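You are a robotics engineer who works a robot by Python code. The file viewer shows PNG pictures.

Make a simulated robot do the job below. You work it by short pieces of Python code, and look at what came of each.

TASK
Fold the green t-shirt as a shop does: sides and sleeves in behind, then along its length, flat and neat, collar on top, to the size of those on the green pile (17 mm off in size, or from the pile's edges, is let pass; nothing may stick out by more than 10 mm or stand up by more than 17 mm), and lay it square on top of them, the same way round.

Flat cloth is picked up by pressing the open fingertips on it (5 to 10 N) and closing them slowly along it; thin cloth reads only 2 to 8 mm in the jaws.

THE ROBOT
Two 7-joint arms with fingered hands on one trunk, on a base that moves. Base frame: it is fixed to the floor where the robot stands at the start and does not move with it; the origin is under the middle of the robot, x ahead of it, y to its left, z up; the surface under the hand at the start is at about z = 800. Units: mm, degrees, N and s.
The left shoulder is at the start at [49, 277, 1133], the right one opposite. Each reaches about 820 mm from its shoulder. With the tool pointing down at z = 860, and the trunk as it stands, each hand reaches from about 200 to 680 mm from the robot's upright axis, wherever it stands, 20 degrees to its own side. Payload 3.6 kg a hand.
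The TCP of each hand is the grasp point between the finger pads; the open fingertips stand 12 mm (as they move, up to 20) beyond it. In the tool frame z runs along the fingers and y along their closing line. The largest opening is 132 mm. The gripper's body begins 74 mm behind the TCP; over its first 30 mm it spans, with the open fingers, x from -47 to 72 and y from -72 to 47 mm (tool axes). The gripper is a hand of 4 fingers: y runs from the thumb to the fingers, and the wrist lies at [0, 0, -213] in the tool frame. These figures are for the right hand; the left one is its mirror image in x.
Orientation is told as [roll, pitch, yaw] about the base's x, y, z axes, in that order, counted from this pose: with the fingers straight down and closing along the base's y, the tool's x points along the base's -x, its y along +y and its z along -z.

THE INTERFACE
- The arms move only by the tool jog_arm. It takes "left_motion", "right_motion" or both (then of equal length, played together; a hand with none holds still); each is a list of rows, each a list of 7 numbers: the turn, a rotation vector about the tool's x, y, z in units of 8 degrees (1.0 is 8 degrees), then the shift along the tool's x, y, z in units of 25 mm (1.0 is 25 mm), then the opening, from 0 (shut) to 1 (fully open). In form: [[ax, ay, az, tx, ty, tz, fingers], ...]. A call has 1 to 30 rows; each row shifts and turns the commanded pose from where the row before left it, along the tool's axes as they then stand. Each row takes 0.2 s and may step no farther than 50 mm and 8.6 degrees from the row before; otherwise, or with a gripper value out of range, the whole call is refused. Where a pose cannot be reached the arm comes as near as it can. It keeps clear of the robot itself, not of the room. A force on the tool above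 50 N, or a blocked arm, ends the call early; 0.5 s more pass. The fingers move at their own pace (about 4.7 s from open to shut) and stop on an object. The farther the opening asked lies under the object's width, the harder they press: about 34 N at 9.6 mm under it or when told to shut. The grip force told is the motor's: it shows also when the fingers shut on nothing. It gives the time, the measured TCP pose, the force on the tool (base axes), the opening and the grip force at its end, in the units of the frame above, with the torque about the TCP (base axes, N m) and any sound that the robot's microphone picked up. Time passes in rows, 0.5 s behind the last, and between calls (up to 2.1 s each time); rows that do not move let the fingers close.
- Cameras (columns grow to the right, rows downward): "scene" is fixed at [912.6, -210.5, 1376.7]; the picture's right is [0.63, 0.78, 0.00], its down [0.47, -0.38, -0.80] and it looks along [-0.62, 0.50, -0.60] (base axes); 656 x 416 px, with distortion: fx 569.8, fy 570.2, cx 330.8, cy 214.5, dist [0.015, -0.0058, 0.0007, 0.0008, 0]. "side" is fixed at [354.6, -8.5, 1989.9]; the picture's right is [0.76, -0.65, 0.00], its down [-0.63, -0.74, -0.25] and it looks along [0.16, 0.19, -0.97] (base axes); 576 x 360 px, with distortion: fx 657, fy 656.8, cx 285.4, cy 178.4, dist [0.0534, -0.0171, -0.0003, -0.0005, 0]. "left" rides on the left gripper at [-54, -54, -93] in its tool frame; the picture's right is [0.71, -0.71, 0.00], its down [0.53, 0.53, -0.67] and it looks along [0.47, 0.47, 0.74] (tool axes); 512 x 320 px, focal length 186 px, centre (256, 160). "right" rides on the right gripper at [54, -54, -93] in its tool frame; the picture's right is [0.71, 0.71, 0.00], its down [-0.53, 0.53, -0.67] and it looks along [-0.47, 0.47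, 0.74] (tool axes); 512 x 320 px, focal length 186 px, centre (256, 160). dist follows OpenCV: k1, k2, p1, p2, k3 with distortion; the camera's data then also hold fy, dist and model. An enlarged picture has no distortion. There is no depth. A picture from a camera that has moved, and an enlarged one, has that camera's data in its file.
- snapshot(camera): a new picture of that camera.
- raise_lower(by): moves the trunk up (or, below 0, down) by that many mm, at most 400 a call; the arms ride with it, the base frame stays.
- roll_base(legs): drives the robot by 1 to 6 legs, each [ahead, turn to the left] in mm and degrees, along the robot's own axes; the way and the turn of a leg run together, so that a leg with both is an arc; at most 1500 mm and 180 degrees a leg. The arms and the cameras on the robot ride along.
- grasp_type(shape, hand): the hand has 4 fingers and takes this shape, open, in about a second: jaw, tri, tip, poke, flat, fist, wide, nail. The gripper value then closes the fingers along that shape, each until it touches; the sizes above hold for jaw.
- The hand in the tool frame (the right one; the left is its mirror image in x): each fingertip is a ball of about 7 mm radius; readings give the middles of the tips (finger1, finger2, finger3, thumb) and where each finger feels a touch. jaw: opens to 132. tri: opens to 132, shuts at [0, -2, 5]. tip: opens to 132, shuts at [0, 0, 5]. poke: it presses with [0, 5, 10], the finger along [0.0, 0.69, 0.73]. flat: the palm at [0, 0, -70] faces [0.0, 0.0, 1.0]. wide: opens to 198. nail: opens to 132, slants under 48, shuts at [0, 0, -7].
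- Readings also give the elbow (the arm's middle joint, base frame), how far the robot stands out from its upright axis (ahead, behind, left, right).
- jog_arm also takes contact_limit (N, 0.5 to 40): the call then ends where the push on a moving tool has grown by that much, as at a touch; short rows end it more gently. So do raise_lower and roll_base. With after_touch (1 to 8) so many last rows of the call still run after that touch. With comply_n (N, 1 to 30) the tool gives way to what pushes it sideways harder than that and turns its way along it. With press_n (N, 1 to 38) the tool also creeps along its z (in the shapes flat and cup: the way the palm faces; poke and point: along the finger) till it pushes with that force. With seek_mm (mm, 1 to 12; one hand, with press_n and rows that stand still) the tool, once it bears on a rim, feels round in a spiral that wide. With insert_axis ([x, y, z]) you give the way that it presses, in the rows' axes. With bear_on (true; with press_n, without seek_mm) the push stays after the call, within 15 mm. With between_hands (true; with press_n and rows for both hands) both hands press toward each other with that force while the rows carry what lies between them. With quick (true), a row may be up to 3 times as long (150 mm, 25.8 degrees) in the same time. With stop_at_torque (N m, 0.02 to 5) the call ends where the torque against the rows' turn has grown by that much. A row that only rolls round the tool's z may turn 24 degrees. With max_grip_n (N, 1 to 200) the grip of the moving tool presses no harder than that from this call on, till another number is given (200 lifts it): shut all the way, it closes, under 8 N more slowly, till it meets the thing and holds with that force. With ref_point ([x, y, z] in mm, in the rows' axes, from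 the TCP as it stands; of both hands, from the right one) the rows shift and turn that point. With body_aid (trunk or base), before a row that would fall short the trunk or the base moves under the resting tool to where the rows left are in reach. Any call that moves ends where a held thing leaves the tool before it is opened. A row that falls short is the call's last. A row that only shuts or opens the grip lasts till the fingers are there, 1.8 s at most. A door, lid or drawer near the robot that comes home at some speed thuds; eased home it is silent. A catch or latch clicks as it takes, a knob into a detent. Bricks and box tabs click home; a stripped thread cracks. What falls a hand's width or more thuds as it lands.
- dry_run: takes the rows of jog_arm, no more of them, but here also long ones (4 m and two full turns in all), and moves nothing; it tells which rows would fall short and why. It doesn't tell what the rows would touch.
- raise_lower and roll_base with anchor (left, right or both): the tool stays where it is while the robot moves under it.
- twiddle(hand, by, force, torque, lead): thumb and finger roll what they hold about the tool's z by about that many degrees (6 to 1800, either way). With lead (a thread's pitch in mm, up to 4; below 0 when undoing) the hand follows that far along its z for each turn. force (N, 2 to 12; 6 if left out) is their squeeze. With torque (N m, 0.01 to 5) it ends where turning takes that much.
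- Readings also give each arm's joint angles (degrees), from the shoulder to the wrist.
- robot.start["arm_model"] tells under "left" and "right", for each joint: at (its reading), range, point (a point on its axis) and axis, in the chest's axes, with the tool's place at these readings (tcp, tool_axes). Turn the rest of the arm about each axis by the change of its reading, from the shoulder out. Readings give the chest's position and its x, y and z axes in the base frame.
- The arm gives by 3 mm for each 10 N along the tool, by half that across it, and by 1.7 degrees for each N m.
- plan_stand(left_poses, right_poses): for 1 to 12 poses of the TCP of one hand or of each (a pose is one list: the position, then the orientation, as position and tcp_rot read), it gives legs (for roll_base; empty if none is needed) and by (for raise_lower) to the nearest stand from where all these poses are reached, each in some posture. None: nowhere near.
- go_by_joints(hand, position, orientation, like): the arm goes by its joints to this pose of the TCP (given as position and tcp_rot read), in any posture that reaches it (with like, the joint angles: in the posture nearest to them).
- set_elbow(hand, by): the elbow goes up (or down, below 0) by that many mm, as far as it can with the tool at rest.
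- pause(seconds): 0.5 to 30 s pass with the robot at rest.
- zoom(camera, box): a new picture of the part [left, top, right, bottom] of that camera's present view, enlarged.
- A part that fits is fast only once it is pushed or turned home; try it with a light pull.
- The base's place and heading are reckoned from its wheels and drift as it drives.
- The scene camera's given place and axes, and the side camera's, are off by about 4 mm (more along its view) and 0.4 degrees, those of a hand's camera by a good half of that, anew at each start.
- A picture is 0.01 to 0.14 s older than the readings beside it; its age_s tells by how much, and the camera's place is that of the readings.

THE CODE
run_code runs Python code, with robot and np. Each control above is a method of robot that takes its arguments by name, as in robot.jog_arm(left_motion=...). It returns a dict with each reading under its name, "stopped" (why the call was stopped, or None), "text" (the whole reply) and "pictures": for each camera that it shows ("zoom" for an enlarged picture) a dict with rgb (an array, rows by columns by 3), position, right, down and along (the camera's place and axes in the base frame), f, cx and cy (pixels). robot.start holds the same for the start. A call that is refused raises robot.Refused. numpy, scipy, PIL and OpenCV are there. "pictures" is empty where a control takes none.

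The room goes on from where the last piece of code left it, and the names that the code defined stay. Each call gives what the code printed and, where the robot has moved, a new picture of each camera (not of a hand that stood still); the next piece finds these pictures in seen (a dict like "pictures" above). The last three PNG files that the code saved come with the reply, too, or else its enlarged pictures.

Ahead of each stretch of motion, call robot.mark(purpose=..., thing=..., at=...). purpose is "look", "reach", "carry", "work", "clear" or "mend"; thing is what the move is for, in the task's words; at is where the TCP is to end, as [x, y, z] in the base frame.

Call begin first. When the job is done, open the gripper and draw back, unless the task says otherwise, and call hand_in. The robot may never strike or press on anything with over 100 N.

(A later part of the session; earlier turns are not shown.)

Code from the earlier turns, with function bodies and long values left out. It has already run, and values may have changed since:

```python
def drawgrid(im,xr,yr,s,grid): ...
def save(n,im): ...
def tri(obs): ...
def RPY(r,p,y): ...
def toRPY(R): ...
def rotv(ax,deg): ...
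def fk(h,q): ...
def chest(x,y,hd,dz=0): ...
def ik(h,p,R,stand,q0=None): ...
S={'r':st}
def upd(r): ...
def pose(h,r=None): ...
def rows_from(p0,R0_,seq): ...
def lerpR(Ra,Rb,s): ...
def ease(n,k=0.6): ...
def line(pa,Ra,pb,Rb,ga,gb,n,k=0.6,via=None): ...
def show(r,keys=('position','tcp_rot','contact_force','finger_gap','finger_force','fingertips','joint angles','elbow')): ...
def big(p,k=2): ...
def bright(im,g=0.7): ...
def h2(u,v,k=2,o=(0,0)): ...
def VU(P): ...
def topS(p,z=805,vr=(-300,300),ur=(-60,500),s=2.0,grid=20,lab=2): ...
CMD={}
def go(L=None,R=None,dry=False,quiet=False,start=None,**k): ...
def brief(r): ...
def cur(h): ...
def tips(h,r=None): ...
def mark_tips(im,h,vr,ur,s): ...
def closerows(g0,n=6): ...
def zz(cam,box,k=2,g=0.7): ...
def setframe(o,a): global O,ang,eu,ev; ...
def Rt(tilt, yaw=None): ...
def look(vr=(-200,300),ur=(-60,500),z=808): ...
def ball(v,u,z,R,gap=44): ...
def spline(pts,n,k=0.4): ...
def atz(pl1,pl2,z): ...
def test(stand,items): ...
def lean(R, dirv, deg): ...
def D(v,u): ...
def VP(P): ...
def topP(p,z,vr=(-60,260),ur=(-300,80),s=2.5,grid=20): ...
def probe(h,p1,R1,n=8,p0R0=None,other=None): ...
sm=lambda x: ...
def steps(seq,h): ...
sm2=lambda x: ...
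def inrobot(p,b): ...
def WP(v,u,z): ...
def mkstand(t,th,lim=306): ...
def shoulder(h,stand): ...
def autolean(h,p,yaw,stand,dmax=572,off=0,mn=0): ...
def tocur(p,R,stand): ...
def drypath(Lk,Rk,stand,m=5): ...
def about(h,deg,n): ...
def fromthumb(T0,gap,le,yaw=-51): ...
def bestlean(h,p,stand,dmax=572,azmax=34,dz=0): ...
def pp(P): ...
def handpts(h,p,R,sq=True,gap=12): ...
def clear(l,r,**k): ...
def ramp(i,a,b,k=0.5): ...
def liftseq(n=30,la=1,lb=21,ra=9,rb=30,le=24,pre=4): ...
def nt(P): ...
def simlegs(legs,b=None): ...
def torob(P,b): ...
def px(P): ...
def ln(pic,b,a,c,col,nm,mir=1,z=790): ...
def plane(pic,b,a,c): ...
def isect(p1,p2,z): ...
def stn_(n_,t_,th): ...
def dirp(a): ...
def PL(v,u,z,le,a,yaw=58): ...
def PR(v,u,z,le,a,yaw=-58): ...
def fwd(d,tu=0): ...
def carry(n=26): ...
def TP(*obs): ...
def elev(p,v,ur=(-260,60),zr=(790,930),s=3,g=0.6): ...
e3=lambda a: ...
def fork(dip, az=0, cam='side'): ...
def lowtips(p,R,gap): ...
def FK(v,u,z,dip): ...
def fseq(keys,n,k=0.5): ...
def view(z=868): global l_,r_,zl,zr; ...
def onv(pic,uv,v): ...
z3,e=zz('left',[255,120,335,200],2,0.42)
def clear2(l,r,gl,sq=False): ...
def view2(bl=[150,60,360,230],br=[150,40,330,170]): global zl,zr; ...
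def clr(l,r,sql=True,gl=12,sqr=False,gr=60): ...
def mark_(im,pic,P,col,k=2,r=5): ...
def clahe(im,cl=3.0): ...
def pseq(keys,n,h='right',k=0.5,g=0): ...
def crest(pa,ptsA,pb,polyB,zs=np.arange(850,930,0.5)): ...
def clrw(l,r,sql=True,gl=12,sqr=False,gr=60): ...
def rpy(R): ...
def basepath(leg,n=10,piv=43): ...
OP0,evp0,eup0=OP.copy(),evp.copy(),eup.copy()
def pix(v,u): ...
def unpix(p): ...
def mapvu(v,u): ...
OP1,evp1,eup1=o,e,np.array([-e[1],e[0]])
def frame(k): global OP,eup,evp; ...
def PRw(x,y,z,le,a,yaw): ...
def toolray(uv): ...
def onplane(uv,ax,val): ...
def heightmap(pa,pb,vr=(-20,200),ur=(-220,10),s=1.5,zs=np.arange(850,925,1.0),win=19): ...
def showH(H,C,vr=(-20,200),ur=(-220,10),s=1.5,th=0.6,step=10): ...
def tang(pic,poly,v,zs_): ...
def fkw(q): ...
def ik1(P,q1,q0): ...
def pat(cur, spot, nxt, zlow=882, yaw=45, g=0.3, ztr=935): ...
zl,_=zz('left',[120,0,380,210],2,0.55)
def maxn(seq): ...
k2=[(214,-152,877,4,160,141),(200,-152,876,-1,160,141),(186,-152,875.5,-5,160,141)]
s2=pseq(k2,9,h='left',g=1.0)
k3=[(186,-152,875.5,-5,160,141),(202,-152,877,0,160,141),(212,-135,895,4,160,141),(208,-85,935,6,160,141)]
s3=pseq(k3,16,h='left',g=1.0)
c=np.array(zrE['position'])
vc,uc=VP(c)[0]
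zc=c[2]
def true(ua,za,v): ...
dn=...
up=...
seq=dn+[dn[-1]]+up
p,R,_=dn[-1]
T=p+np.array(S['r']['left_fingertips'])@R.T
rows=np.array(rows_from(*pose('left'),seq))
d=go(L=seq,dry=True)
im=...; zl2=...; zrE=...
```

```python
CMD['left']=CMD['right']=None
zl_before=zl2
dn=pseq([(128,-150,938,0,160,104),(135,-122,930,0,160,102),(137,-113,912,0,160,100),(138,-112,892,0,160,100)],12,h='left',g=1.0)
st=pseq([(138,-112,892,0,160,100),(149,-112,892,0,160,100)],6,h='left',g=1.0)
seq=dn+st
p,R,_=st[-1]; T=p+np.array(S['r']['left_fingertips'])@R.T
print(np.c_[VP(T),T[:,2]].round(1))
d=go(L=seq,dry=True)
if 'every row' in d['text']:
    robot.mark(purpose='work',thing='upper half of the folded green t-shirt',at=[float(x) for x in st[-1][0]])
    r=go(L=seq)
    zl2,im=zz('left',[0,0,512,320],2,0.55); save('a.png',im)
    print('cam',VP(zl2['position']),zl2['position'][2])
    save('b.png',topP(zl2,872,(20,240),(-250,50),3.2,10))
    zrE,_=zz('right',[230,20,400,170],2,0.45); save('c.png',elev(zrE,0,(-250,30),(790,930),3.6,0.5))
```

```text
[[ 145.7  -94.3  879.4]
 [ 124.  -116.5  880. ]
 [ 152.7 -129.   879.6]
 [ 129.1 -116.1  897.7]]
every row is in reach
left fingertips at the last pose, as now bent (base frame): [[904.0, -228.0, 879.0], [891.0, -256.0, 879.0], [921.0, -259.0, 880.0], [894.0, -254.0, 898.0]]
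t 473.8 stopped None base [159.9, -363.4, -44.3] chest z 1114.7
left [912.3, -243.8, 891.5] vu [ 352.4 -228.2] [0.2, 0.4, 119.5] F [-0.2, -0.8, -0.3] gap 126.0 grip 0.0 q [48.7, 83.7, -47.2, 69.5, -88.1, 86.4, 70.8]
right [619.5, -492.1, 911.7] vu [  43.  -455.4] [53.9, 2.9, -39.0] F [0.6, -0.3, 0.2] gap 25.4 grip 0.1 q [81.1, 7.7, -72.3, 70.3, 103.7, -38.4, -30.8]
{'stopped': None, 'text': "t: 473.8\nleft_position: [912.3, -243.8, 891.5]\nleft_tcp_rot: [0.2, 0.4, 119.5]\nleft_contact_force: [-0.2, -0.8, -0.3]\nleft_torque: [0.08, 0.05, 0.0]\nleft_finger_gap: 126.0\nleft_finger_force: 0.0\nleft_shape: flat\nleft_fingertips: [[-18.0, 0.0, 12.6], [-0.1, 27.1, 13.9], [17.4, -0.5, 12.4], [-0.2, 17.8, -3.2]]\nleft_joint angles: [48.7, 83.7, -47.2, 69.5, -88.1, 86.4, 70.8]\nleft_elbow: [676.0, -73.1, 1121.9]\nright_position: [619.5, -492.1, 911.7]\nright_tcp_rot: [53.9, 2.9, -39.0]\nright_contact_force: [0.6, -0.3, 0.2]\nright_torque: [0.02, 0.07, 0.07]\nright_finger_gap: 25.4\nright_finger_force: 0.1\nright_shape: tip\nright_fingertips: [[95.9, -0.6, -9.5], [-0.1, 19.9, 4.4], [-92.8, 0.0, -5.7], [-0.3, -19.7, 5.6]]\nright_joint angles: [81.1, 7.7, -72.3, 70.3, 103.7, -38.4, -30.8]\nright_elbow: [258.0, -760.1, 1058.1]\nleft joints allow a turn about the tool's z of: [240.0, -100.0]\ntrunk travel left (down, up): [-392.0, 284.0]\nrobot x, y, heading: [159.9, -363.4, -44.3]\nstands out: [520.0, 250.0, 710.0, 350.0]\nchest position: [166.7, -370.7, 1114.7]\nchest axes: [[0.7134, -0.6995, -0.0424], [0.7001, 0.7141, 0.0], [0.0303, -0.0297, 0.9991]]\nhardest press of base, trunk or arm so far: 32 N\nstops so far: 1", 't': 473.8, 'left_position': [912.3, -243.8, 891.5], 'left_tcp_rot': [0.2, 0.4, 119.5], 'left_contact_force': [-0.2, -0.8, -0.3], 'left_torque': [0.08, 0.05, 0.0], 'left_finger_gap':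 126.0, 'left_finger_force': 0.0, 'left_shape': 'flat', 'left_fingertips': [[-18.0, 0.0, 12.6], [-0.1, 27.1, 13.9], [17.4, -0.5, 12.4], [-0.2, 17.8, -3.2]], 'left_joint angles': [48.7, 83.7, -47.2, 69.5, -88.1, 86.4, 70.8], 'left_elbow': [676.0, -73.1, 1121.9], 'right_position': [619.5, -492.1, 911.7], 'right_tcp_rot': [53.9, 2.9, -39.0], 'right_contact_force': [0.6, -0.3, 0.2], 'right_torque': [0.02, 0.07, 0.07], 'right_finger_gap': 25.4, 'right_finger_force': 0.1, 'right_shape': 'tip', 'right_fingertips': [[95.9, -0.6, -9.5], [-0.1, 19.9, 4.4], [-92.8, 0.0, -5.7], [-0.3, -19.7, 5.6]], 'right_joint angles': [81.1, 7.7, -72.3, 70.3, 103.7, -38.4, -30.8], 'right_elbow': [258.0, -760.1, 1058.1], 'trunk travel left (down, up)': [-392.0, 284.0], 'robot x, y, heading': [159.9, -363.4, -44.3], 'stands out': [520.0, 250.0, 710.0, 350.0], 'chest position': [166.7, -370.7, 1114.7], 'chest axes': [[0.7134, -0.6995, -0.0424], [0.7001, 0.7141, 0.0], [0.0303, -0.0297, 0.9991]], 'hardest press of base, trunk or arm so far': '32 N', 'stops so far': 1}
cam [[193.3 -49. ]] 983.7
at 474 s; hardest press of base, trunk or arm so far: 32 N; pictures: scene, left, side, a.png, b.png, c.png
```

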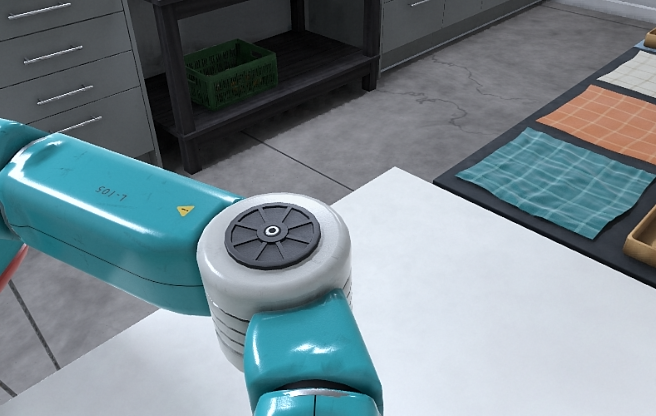

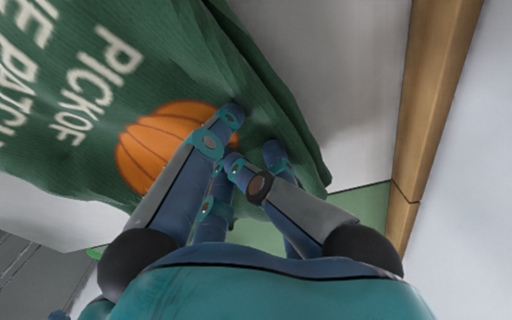

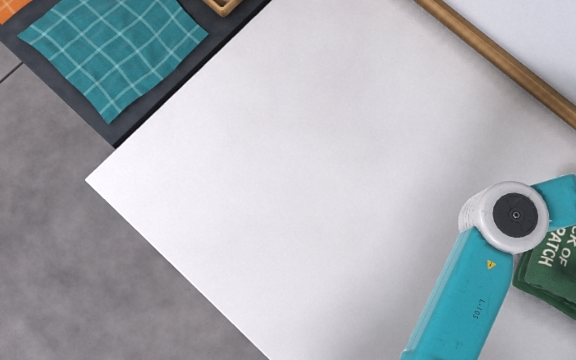

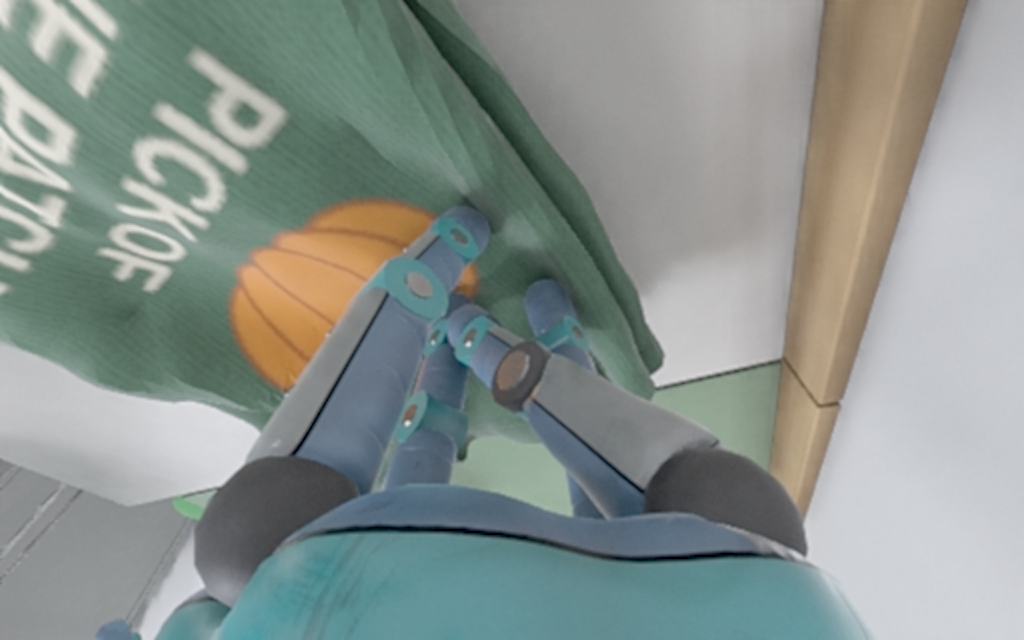

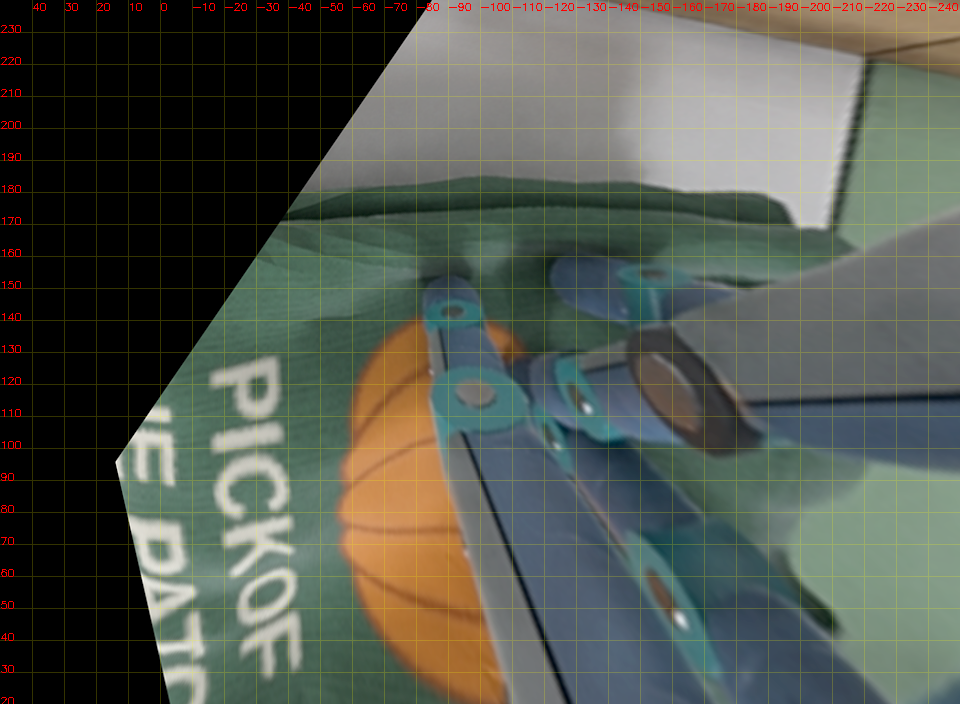

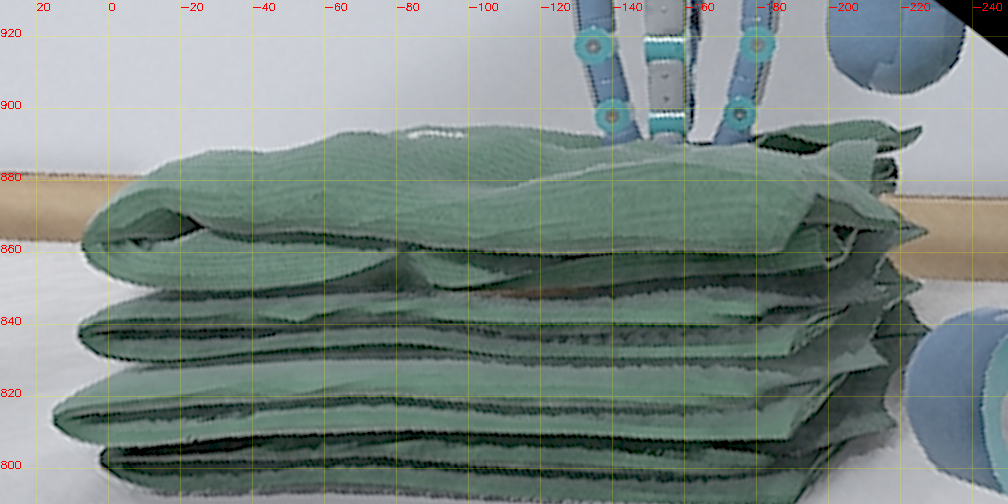

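```python
zs2,im=zz('side',[486,220,576,340],2,0.6); save('b.png',im)
import linecache
ks=[k for k in linecache.cache if k.startswith('code')]
print(len(ks),ks[-5:])
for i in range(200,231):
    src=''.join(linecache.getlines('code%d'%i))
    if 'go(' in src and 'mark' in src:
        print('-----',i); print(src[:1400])
```

```text
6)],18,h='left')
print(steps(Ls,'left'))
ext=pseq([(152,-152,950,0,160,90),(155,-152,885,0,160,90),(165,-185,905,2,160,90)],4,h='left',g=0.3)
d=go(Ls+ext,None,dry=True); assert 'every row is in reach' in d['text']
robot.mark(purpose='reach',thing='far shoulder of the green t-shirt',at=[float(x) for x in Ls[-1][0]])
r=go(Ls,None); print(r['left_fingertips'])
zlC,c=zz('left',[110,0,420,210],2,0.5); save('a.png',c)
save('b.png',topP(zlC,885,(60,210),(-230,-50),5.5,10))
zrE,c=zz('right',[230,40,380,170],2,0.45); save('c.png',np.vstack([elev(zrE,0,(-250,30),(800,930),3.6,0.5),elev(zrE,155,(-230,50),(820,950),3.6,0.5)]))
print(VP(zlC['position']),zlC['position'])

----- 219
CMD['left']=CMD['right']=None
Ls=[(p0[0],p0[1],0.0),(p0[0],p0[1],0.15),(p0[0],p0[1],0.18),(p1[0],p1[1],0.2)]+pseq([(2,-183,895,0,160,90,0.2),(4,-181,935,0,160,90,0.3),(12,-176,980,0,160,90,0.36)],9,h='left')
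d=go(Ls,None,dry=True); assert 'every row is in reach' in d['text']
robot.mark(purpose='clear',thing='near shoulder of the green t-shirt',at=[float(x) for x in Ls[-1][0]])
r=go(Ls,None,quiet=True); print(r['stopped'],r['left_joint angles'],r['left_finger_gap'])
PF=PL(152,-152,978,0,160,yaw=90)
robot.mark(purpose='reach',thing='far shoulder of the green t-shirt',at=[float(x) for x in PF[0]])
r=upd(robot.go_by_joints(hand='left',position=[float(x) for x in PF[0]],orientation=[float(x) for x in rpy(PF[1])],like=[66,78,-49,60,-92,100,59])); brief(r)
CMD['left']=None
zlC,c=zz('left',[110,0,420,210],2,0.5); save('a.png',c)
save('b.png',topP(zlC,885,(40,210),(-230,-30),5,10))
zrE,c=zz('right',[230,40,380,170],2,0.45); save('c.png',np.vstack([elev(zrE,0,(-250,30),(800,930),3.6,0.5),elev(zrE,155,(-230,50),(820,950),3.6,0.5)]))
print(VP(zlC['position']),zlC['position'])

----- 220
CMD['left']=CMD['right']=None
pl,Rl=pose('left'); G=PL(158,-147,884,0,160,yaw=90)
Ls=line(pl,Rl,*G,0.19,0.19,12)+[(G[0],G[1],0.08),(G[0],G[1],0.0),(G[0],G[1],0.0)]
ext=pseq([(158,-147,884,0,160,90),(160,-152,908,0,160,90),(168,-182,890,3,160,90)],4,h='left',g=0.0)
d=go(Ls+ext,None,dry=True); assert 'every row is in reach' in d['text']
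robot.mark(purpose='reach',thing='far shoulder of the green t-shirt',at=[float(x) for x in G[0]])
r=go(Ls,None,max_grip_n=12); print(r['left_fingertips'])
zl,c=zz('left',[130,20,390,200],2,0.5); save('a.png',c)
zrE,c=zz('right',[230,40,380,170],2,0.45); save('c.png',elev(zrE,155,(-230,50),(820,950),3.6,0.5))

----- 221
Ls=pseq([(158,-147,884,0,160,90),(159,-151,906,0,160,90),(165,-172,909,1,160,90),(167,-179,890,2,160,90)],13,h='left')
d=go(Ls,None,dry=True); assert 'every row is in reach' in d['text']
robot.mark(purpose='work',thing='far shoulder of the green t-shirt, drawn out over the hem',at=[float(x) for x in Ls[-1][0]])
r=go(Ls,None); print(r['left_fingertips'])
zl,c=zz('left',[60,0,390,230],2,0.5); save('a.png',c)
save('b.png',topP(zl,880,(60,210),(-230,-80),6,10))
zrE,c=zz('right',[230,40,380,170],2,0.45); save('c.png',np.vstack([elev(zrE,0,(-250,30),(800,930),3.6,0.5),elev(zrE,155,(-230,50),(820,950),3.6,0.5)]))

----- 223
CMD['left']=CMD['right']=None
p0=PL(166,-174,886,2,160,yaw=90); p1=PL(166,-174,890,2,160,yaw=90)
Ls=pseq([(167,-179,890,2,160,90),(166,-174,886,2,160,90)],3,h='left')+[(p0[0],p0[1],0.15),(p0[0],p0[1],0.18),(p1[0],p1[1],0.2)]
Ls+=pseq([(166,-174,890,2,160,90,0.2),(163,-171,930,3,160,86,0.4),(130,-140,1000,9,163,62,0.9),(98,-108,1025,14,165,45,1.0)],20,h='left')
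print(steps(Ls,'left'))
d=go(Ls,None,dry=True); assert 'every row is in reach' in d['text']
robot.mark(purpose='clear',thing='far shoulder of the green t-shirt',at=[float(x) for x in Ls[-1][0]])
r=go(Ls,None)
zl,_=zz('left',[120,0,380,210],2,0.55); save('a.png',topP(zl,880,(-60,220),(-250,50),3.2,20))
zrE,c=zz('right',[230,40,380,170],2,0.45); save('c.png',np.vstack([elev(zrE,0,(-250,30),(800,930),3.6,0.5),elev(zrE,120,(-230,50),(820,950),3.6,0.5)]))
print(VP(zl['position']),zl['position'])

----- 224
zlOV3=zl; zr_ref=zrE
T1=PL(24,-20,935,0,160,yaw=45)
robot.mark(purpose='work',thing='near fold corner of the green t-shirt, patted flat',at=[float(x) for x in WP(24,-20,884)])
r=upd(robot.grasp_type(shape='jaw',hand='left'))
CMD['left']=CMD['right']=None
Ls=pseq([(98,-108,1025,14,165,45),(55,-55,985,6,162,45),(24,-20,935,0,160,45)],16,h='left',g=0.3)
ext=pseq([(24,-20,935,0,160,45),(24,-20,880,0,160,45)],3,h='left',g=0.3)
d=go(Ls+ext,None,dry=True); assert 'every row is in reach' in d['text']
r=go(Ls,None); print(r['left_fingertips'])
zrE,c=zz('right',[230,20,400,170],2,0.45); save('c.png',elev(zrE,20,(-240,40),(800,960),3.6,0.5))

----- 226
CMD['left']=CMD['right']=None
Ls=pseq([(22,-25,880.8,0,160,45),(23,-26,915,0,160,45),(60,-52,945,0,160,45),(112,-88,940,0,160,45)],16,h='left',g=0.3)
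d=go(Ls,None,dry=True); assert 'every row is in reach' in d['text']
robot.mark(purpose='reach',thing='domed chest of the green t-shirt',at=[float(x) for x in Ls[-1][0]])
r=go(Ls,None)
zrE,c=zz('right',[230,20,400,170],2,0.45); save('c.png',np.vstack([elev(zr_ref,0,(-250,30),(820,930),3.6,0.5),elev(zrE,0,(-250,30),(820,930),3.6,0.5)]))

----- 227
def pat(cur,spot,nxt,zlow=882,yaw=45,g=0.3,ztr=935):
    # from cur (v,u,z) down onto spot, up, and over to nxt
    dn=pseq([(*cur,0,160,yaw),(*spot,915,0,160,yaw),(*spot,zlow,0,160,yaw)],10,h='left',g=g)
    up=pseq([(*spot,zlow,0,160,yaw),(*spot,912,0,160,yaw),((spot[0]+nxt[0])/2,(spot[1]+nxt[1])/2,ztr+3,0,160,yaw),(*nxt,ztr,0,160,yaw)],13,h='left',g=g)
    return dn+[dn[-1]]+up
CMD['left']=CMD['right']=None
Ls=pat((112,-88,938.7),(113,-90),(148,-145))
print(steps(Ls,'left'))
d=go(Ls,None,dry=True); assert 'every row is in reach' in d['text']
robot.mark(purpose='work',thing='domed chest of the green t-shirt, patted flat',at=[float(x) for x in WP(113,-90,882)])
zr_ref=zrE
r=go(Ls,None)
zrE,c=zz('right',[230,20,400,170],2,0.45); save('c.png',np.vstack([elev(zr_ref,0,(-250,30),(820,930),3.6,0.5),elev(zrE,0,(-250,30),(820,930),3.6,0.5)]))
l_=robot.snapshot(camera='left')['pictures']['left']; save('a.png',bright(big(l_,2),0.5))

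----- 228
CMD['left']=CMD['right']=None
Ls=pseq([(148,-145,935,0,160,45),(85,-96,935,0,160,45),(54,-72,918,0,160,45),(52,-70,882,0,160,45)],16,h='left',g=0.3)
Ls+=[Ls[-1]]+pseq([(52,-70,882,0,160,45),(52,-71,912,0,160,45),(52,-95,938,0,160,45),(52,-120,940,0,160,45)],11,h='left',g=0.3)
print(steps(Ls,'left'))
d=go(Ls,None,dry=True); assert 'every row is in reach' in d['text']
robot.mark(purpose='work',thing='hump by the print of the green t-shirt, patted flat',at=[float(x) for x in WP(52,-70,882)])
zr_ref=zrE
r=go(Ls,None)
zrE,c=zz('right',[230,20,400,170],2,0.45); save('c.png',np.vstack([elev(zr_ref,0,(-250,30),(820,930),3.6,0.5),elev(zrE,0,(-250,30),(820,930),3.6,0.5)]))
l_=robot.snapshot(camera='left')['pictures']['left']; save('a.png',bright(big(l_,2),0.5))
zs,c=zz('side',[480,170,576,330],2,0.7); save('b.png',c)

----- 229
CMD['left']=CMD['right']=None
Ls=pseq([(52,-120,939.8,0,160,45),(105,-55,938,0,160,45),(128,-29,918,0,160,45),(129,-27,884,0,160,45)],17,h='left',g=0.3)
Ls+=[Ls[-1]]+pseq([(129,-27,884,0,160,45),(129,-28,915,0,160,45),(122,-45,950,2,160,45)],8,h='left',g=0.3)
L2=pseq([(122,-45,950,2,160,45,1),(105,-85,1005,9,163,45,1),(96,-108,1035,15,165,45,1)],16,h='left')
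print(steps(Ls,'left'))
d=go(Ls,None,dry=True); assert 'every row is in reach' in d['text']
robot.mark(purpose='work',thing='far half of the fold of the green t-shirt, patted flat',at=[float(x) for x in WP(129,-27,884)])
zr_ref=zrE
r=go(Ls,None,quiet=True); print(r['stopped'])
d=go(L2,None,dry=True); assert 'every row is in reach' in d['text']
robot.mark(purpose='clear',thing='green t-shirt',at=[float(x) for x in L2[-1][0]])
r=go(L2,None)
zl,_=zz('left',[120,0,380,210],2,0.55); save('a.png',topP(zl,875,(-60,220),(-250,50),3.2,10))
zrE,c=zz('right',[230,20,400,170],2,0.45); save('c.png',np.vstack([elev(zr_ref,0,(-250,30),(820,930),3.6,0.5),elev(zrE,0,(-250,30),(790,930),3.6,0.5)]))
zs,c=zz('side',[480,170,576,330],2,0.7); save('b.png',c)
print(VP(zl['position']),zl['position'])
at 474 s; hardest press of base, trunk or arm so far: 32 N; pictures: b.png
```

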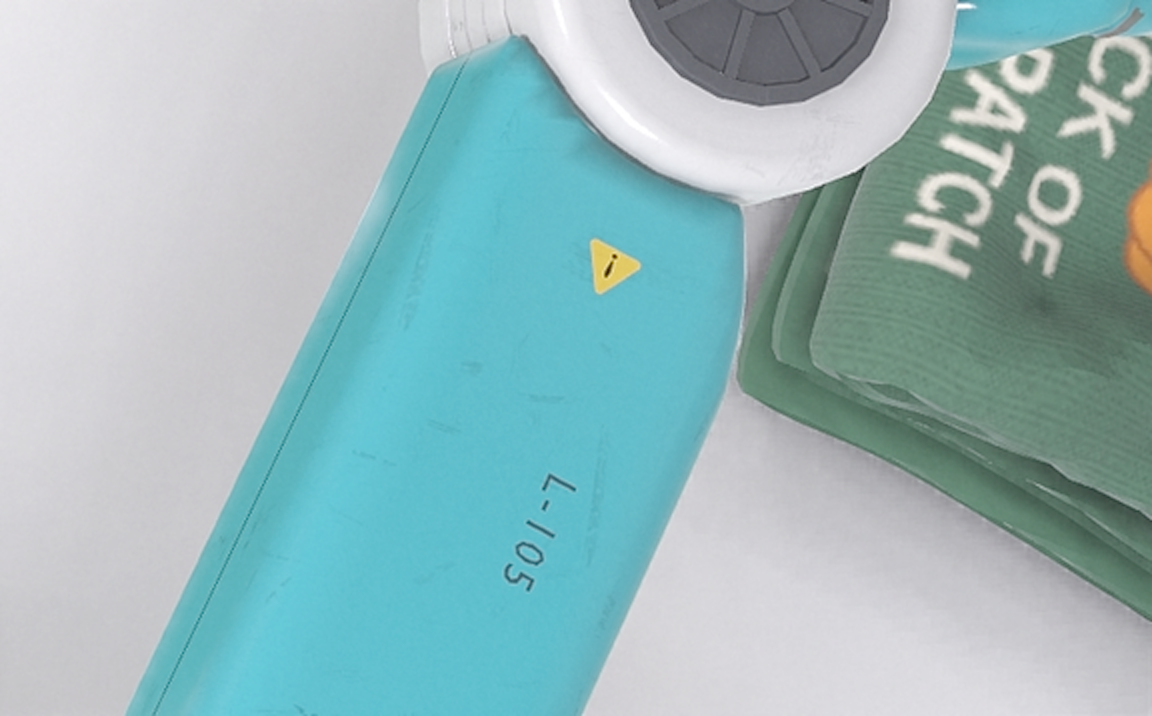

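```python
CMD['left']=CMD['right']=None
up=pseq([(149,-112,892,0,160,100),(147,-112,912,0,160,100),(135,-112,945,0,160,95)],10,h='left',g=1.0)
d=go(L=up,dry=True)
if 'every row' in d['text']:
    robot.mark(purpose='clear',thing='upper half of the folded green t-shirt',at=[float(x) for x in up[-1][0]])
    r=go(L=up,quiet=True); print(r['stopped'],r['left_position'])
    zl2,im=zz('left',[0,0,512,320],2,0.55); save('a.png',im)
    print('cam',VP(zl2['position']),zl2['position'][2])
    save('b.png',topP(zl2,872,(-40,240),(-250,50),3.2,10))
    zrE,_=zz('right',[230,20,400,170],2,0.45); save('c.png',elev(zrE,0,(-250,30),(790,930),3.6,0.5))
```

```text
every row is in reach
left fingertips at the last pose, as now bent (base frame): [[891.0, -232.0, 932.0], [874.0, -259.0, 931.0], [906.0, -264.0, 933.0], [881.0, -256.0, 948.0]]
None [898.1, -248.2, 945.3]
cam [[183.1 -53.9]] 1038.7
at 476 s; hardest press of base, trunk or arm so far: 32 N; pictures: scene, left, side, a.png, b.png, c.png
```

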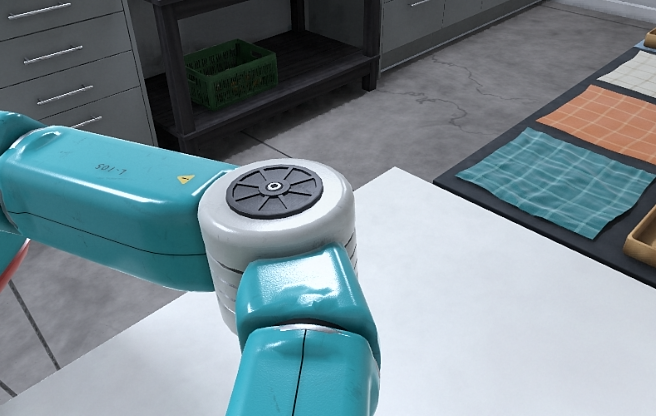

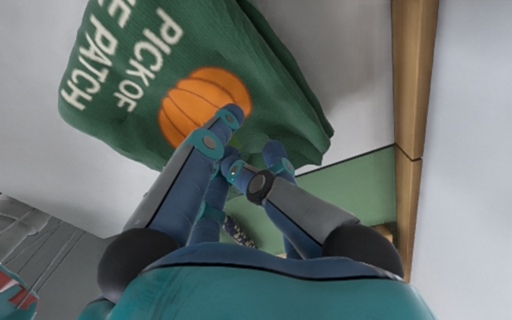

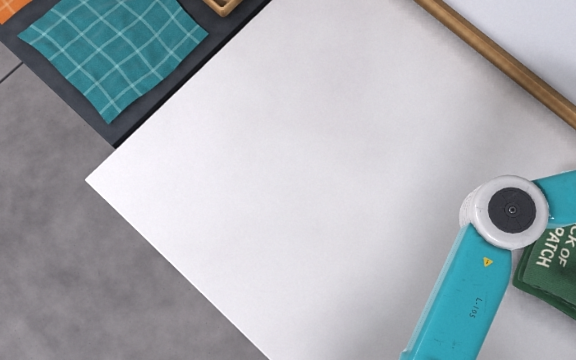

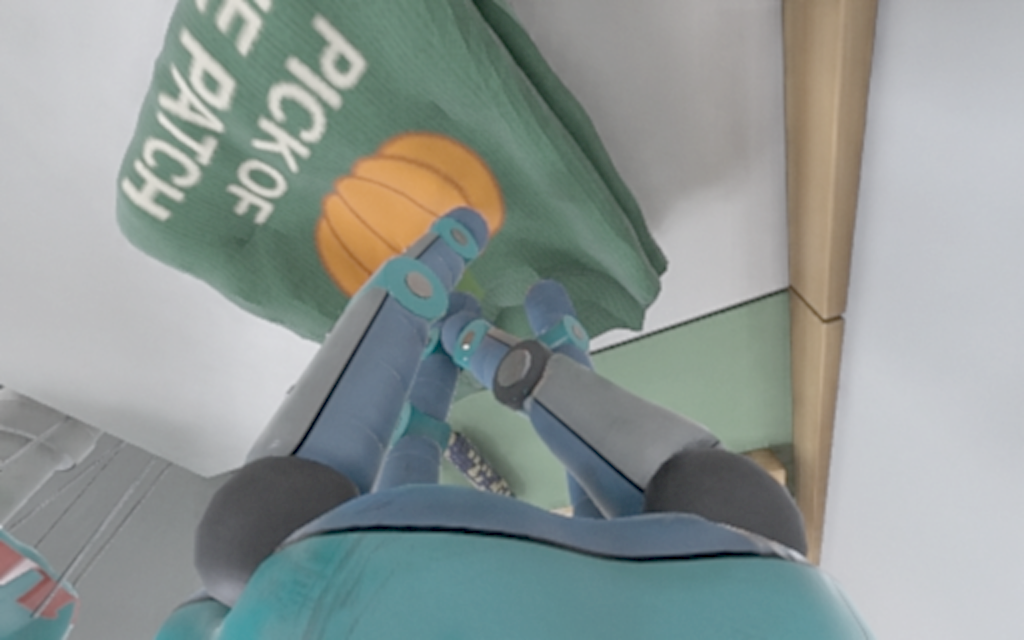

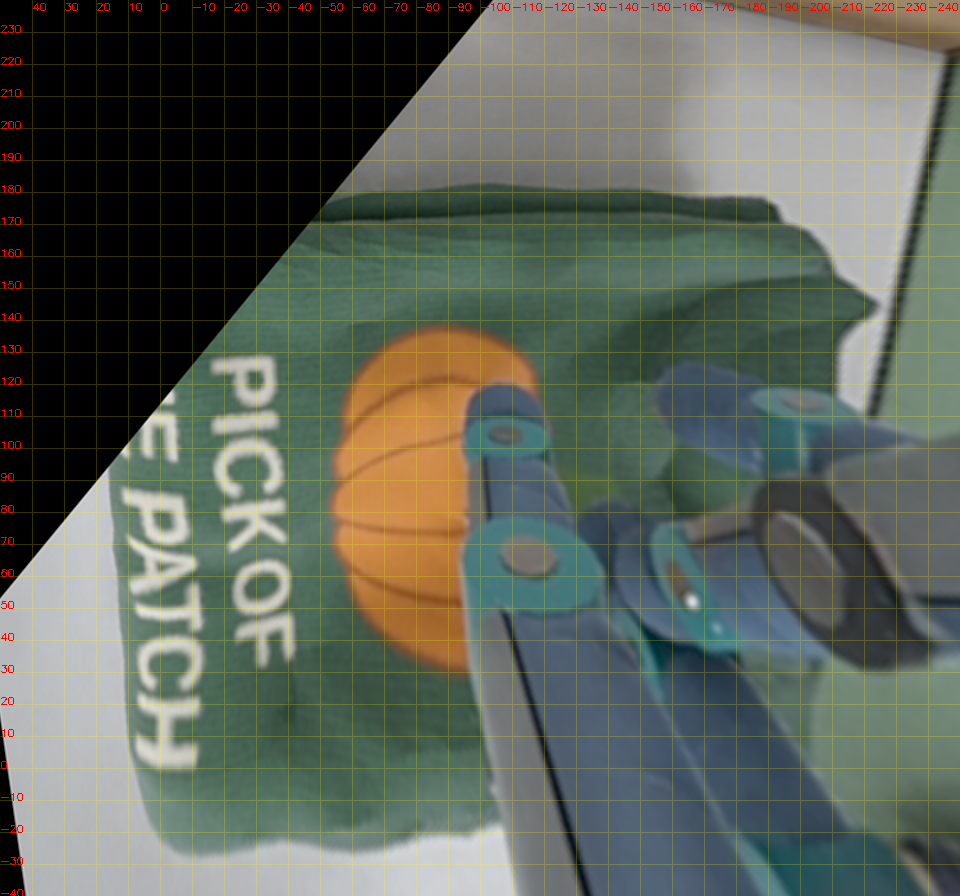

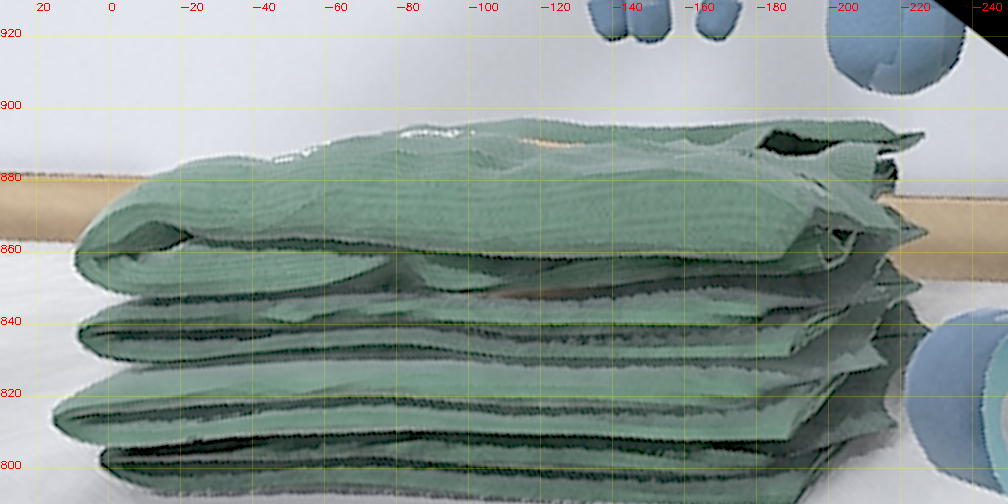

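```python
frame(1)
for k,v in list(globals().items()):
    if isinstance(v,dict) and 'rgb' in v and 'position' in v:
        c=np.array(v['position'],float)
        vu=VP(c)[0]
        if abs(vu[0])<450 and -450<vu[1]<250 and c[2]<1300:
            print(k,vu.round(0),round(c[2]),v['rgb'].shape[:2],round(v['f']),np.round(v['along'],2))
print(OP0,OP1,evp0,evp1)
```

```text
z1 [-91. -65.] 1008 (320, 512) 662 [ 0.76 -0.44 -0.47]
z2 [-37. -58.] 957 (320, 512) 458 [ 0.78 -0.43 -0.45]
z3 [146. -92.] 1145 (320, 512) 745 [-0.34 -0.2  -0.92]
zp [-142. -184.] 950 (320, 512) 917 [ 0.92  0.38 -0.13]
R0p [-304.  241.] 1198 (320, 512) 186 [ 0.47  0.47 -0.74]
zl [146. -98.] 1144 (320, 512) 284 [-0.41 -0.22 -0.89]
zr [-241. -171.] 936 (320, 512) 259 [ 0.99  0.12 -0.12]
pr_ [-138.  173.] 921 (320, 512) 186 [ 0.43  0.51 -0.75]
l_ [ 130. -120.] 1033 (320, 512) 186 [-0.63 -0.22 -0.74]
pic [-37. -58.] 957 (320, 512) 497 [ 0.78 -0.43 -0.45]
zq [146. -98.] 1144 (320, 512) 497 [-0.41 -0.22 -0.89]
PA [-350. -139.] 1175 (320, 512) 662 [ 0.74 -0.17 -0.65]
zr2 [-326. -265.] 925 (320, 512) 662 [ 0.92  0.39 -0.08]
zr3 [ -28. -137.] 929 (320, 512) 627 [ 0.99 -0.08 -0.08]
zl2 [183. -54.] 1039 (320, 512) 186 [-0.23 -0.62 -0.75]
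z5 [-109.  -85.] 990 (320, 512) 851 [ 0.82 -0.42 -0.4 ]
z6 [-109.  -85.] 990 (320, 512) 794 [ 0.82 -0.42 -0.4 ]
z7 [130. -51.] 1056 (320, 512) 794 [-0.1  -0.64 -0.76]
zr0 [ -54. -128.] 896 (320, 512) 318 [ 0.99 -0.09 -0.14]
zlf0 [ 99. -11.] 1057 (320, 512) 441 [ 0.25 -0.69 -0.68]
zlf1 [ 99. -11.] 1057 (320, 512) 441 [ 0.25 -0.69 -0.68]
zr_prev [-148. -128.] 902 (320, 512) 322 [ 0.98 -0.09 -0.18]
zrA [ -84. -163.] 1005 (320, 512) 596 [ 0.89  0.04 -0.46]
zlA [ 99. -11.] 1057 (320, 512) 794 [ 0.25 -0.69 -0.68]
zrB [ -84. -163.] 1005 (320, 512) 701 [ 0.89  0.04 -0.46]
zrC [-119. -120.] 944 (320, 512) 350 [ 0.97  0.19 -0.17]
zrD [-119. -120.] 944 (320, 512) 458 [ 0.97  0.19 -0.17]
zrE [-326. -265.] 925 (320, 512) 397 [ 0.92  0.39 -0.08]
zrF [-241. -171.] 936 (320, 512) 542 [ 0.99  0.12 -0.12]
zrG [-241. -171.] 936 (320, 512) 1324 [ 0.99  0.12 -0.12]
zrH [-241. -171.] 936 (320, 512) 1083 [ 0.99  0.12 -0.12]
zlOV [146. -92.] 1144 (320, 512) 284 [-0.34 -0.2  -0.92]
zlOV1 [ 146. -100.] 1144 (320, 512) 284 [-0.34 -0.19 -0.92]
zlB [210. -43.] 1040 (320, 512) 298 [ 0.23 -0.65 -0.72]
zq0 [199. -32.] 959 (320, 512) 298 [ 0.4  -0.61 -0.68]
zlC [206. -98.] 1071 (320, 512) 284 [-0.29 -0.6  -0.74]
zlD [142.  99.] 997 (320, 512) 331 [-0.31 -0.57 -0.76]
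zlE [140.  82.] 971 (320, 512) 259 [-0.29 -0.62 -0.73]
zr_before [-326. -264.] 925 (320, 512) 458 [ 0.92  0.39 -0.08]
zr_mid [-326. -265.] 925 (320, 512) 458 [ 0.92  0.39 -0.08]
zlOV2 [ 152. -100.] 1133 (320, 512) 284 [-0.43 -0.22 -0.87]
zlOV3 [ 149. -100.] 1133 (320, 512) 284 [-0.42 -0.21 -0.88]
zr_ref [-326. -265.] 925 (320, 512) 397 [ 0.92  0.39 -0.08]
zlOV4 [146. -98.] 1144 (320, 512) 284 [-0.41 -0.22 -0.89]
zq2 [146. -98.] 1144 (320, 512) 502 [-0.41 -0.22 -0.89]
zl_before [167. -84.] 1031 (320, 512) 186 [-0.13 -0.65 -0.74]
[ 734. -180.] [ 734.48661873 -185.80856865] [0.94264149 0.33380686] [0.94616729 0.32367803]
at 476 s; hardest press of base, trunk or arm so far: 32 N; pictures: none, as the robot has not moved
```

```python
CMD['left']=CMD['right']=None
L2=pseq([(135,-112,945,0,160,95),(112,-110,1000,8,163,66),(96,-108,1035,15,165,45)],15,h='left',g=1.0)
rows=np.array(rows_from(*pose('left'),L2)); print(np.linalg.norm(rows[:,:3],axis=1).max()*8)
d=go(L=L2,dry=True); assert 'every row' in d['text']
robot.mark(purpose='clear',thing='green t-shirt',at=[float(x) for x in L2[-1][0]])
r=upd(robot.grasp_type(shape='jaw',hand='left'))
CMD['left']=None
r=go(L=L2,quiet=True); print(r['stopped'],r['left_position'],r['left_joint angles'],r['left_finger_gap'])
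zl_pre=zl
zl,_=zz('left',[120,0,380,210],2,0.55); print(VP(zl['position']),zl['position'][2])
save('a.png',topP(zl,875,(-60,220),(-250,50),3.2,10))
save('b.png',np.vstack([topP(zl_pre,870,(140,205),(-230,20),4.5,10),topP(zl,870,(140,205),(-230,20),4.5,10),topP(z3,858,(140,205),(-230,20),4.5,10)]))
zs,c=zz('side',[480,170,576,330],2,0.7); save('c.png',c)
```

```text
4.45903292484084
every row is in reach
left fingertips at the last pose, as now bent (base frame): [[871.0, -240.0, 1024.0], [842.0, -246.0, 1018.0], [856.0, -273.0, 1021.0], [841.0, -248.0, 1035.0]]
None [859.7, -256.5, 1035.3] [53.7, 100.4, -39.9, 98.1, -89.3, 91.1, 34.1] 131.5
[[146.2 -99.9]] 1143.9
at 481 s; hardest press of base, trunk or arm so far: 32 N; pictures: scene, left, side, a.png, b.png, c.png
```

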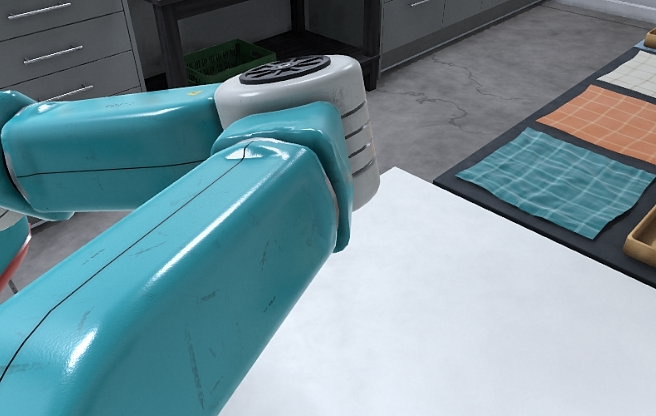

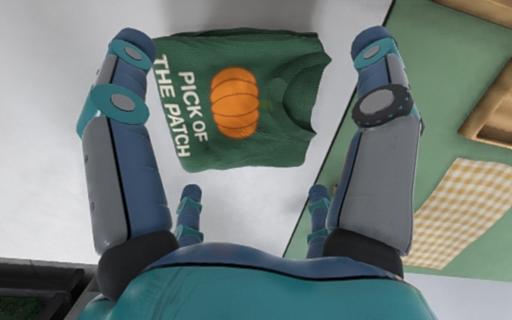

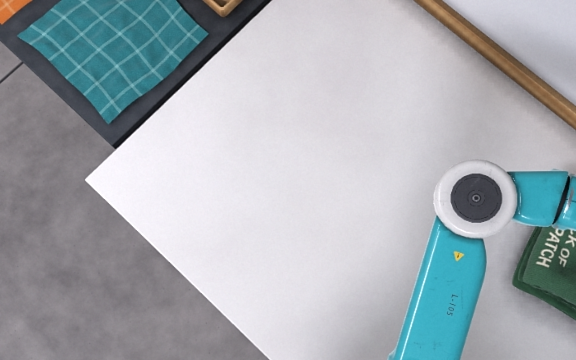

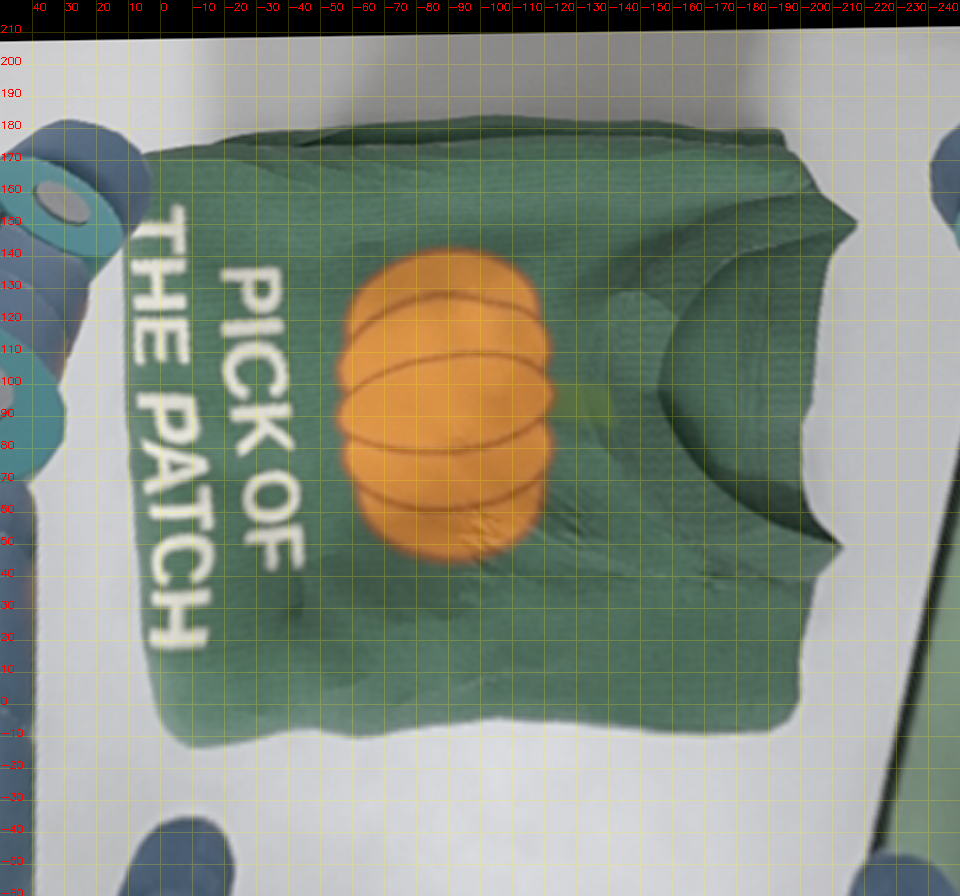

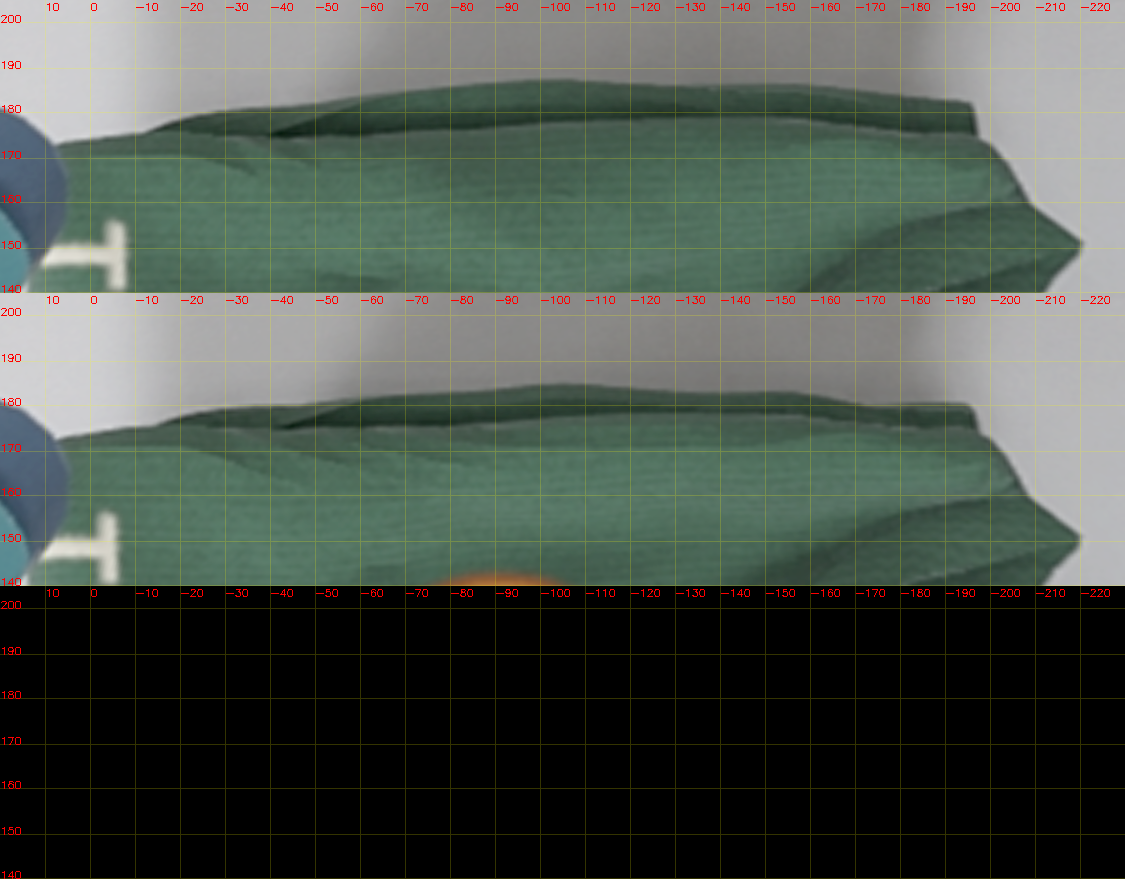

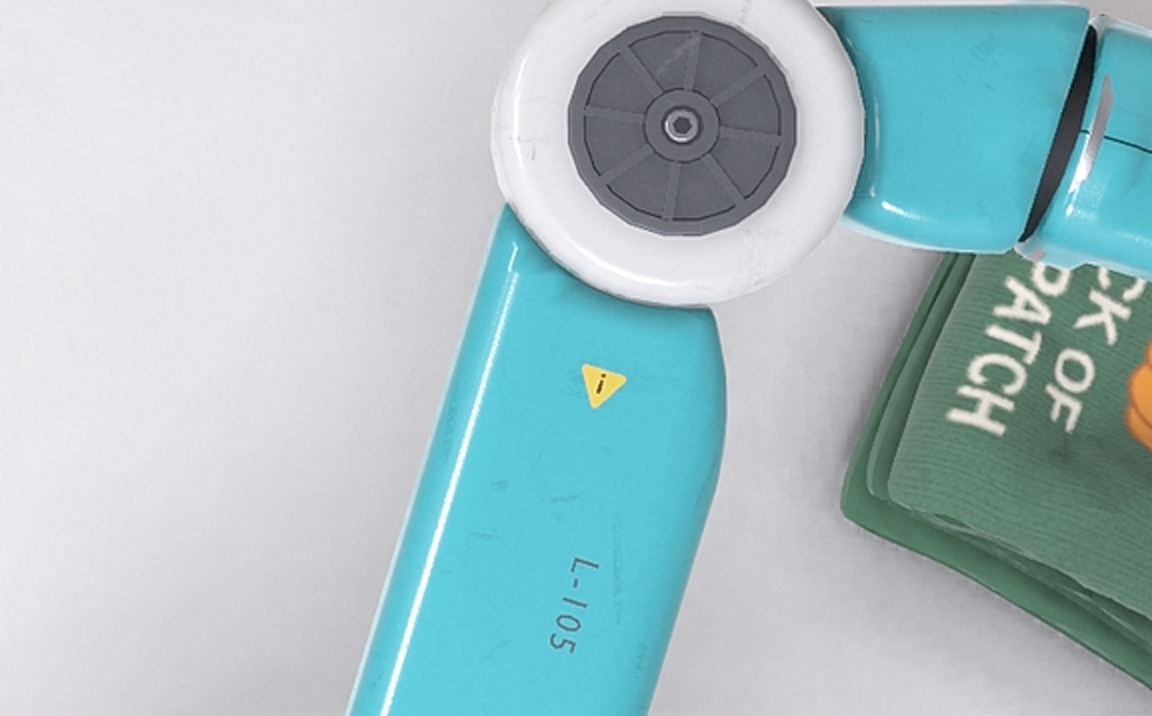

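```python
zrE,_=zz('right',[230,20,400,170],2,0.45); save('c.png',elev(zrE,0,(-250,30),(790,930),3.6,0.5))
CMD['left']=CMD['right']=None
Lf=pseq([(96,-108,1035,15,165,45),(50,-50,1062,15,165,45),(-30,60,1065,15,165,45)],22,h='left',g=1.0)
pr,Rr=pose('right'); print(pr,rpy(Rr),Rr[:,2])
pr2=pr-Rr[:,2]*25+np.array([0,0,25.])
Rf=line(pr,Rr,pr2,Rr,0.2,1.0,22)
print(clr(Lf[-1],Rf[-1],gl=132,gr=132), min(clr(a,b_,gl=132,gr=132) for a,b_ in zip(Lf,Rf)))
d=go(L=Lf,R=Rf,dry=True)
print(Lf[-1][0],pr2,S['r']['right_elbow'],S['r']['right_joint angles'])
rr=robot.snapshot(camera='right')['pictures']['right']; save('a.png',bright(big(rr,2),0.6))
```

```text
[ 619.5 -492.   911.8] [ 53.9   2.9 -39. ] [ 0.48531843  0.6466856  -0.58844181]
257.5 207.7
every row is in reach
left fingertips at the last pose, as now bent (base frame): [[718.0, -75.0, 1068.0], [625.0, -109.0, 1042.0], [658.0, -205.0, 1050.0], [752.0, -171.0, 1076.0]]
right fingertips at the last pose, as now bent (base frame): [[528.0, -454.0, 962.0], [618.0, -496.0, 965.0], [676.0, -570.0, 950.0], [602.0, -513.0, 932.0]]
[ 686.68091833 -138.74887242 1065.        ] [ 607.36703928 -508.16713994  951.51104518] [258.0, -760.1, 1058.1] [81.1, 7.7, -72.3, 70.3, 103.7, -38.4, -30.8]
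at 481 s; hardest press of base, trunk or arm so far: 32 N; pictures: scene, side, c.png, a.png
```

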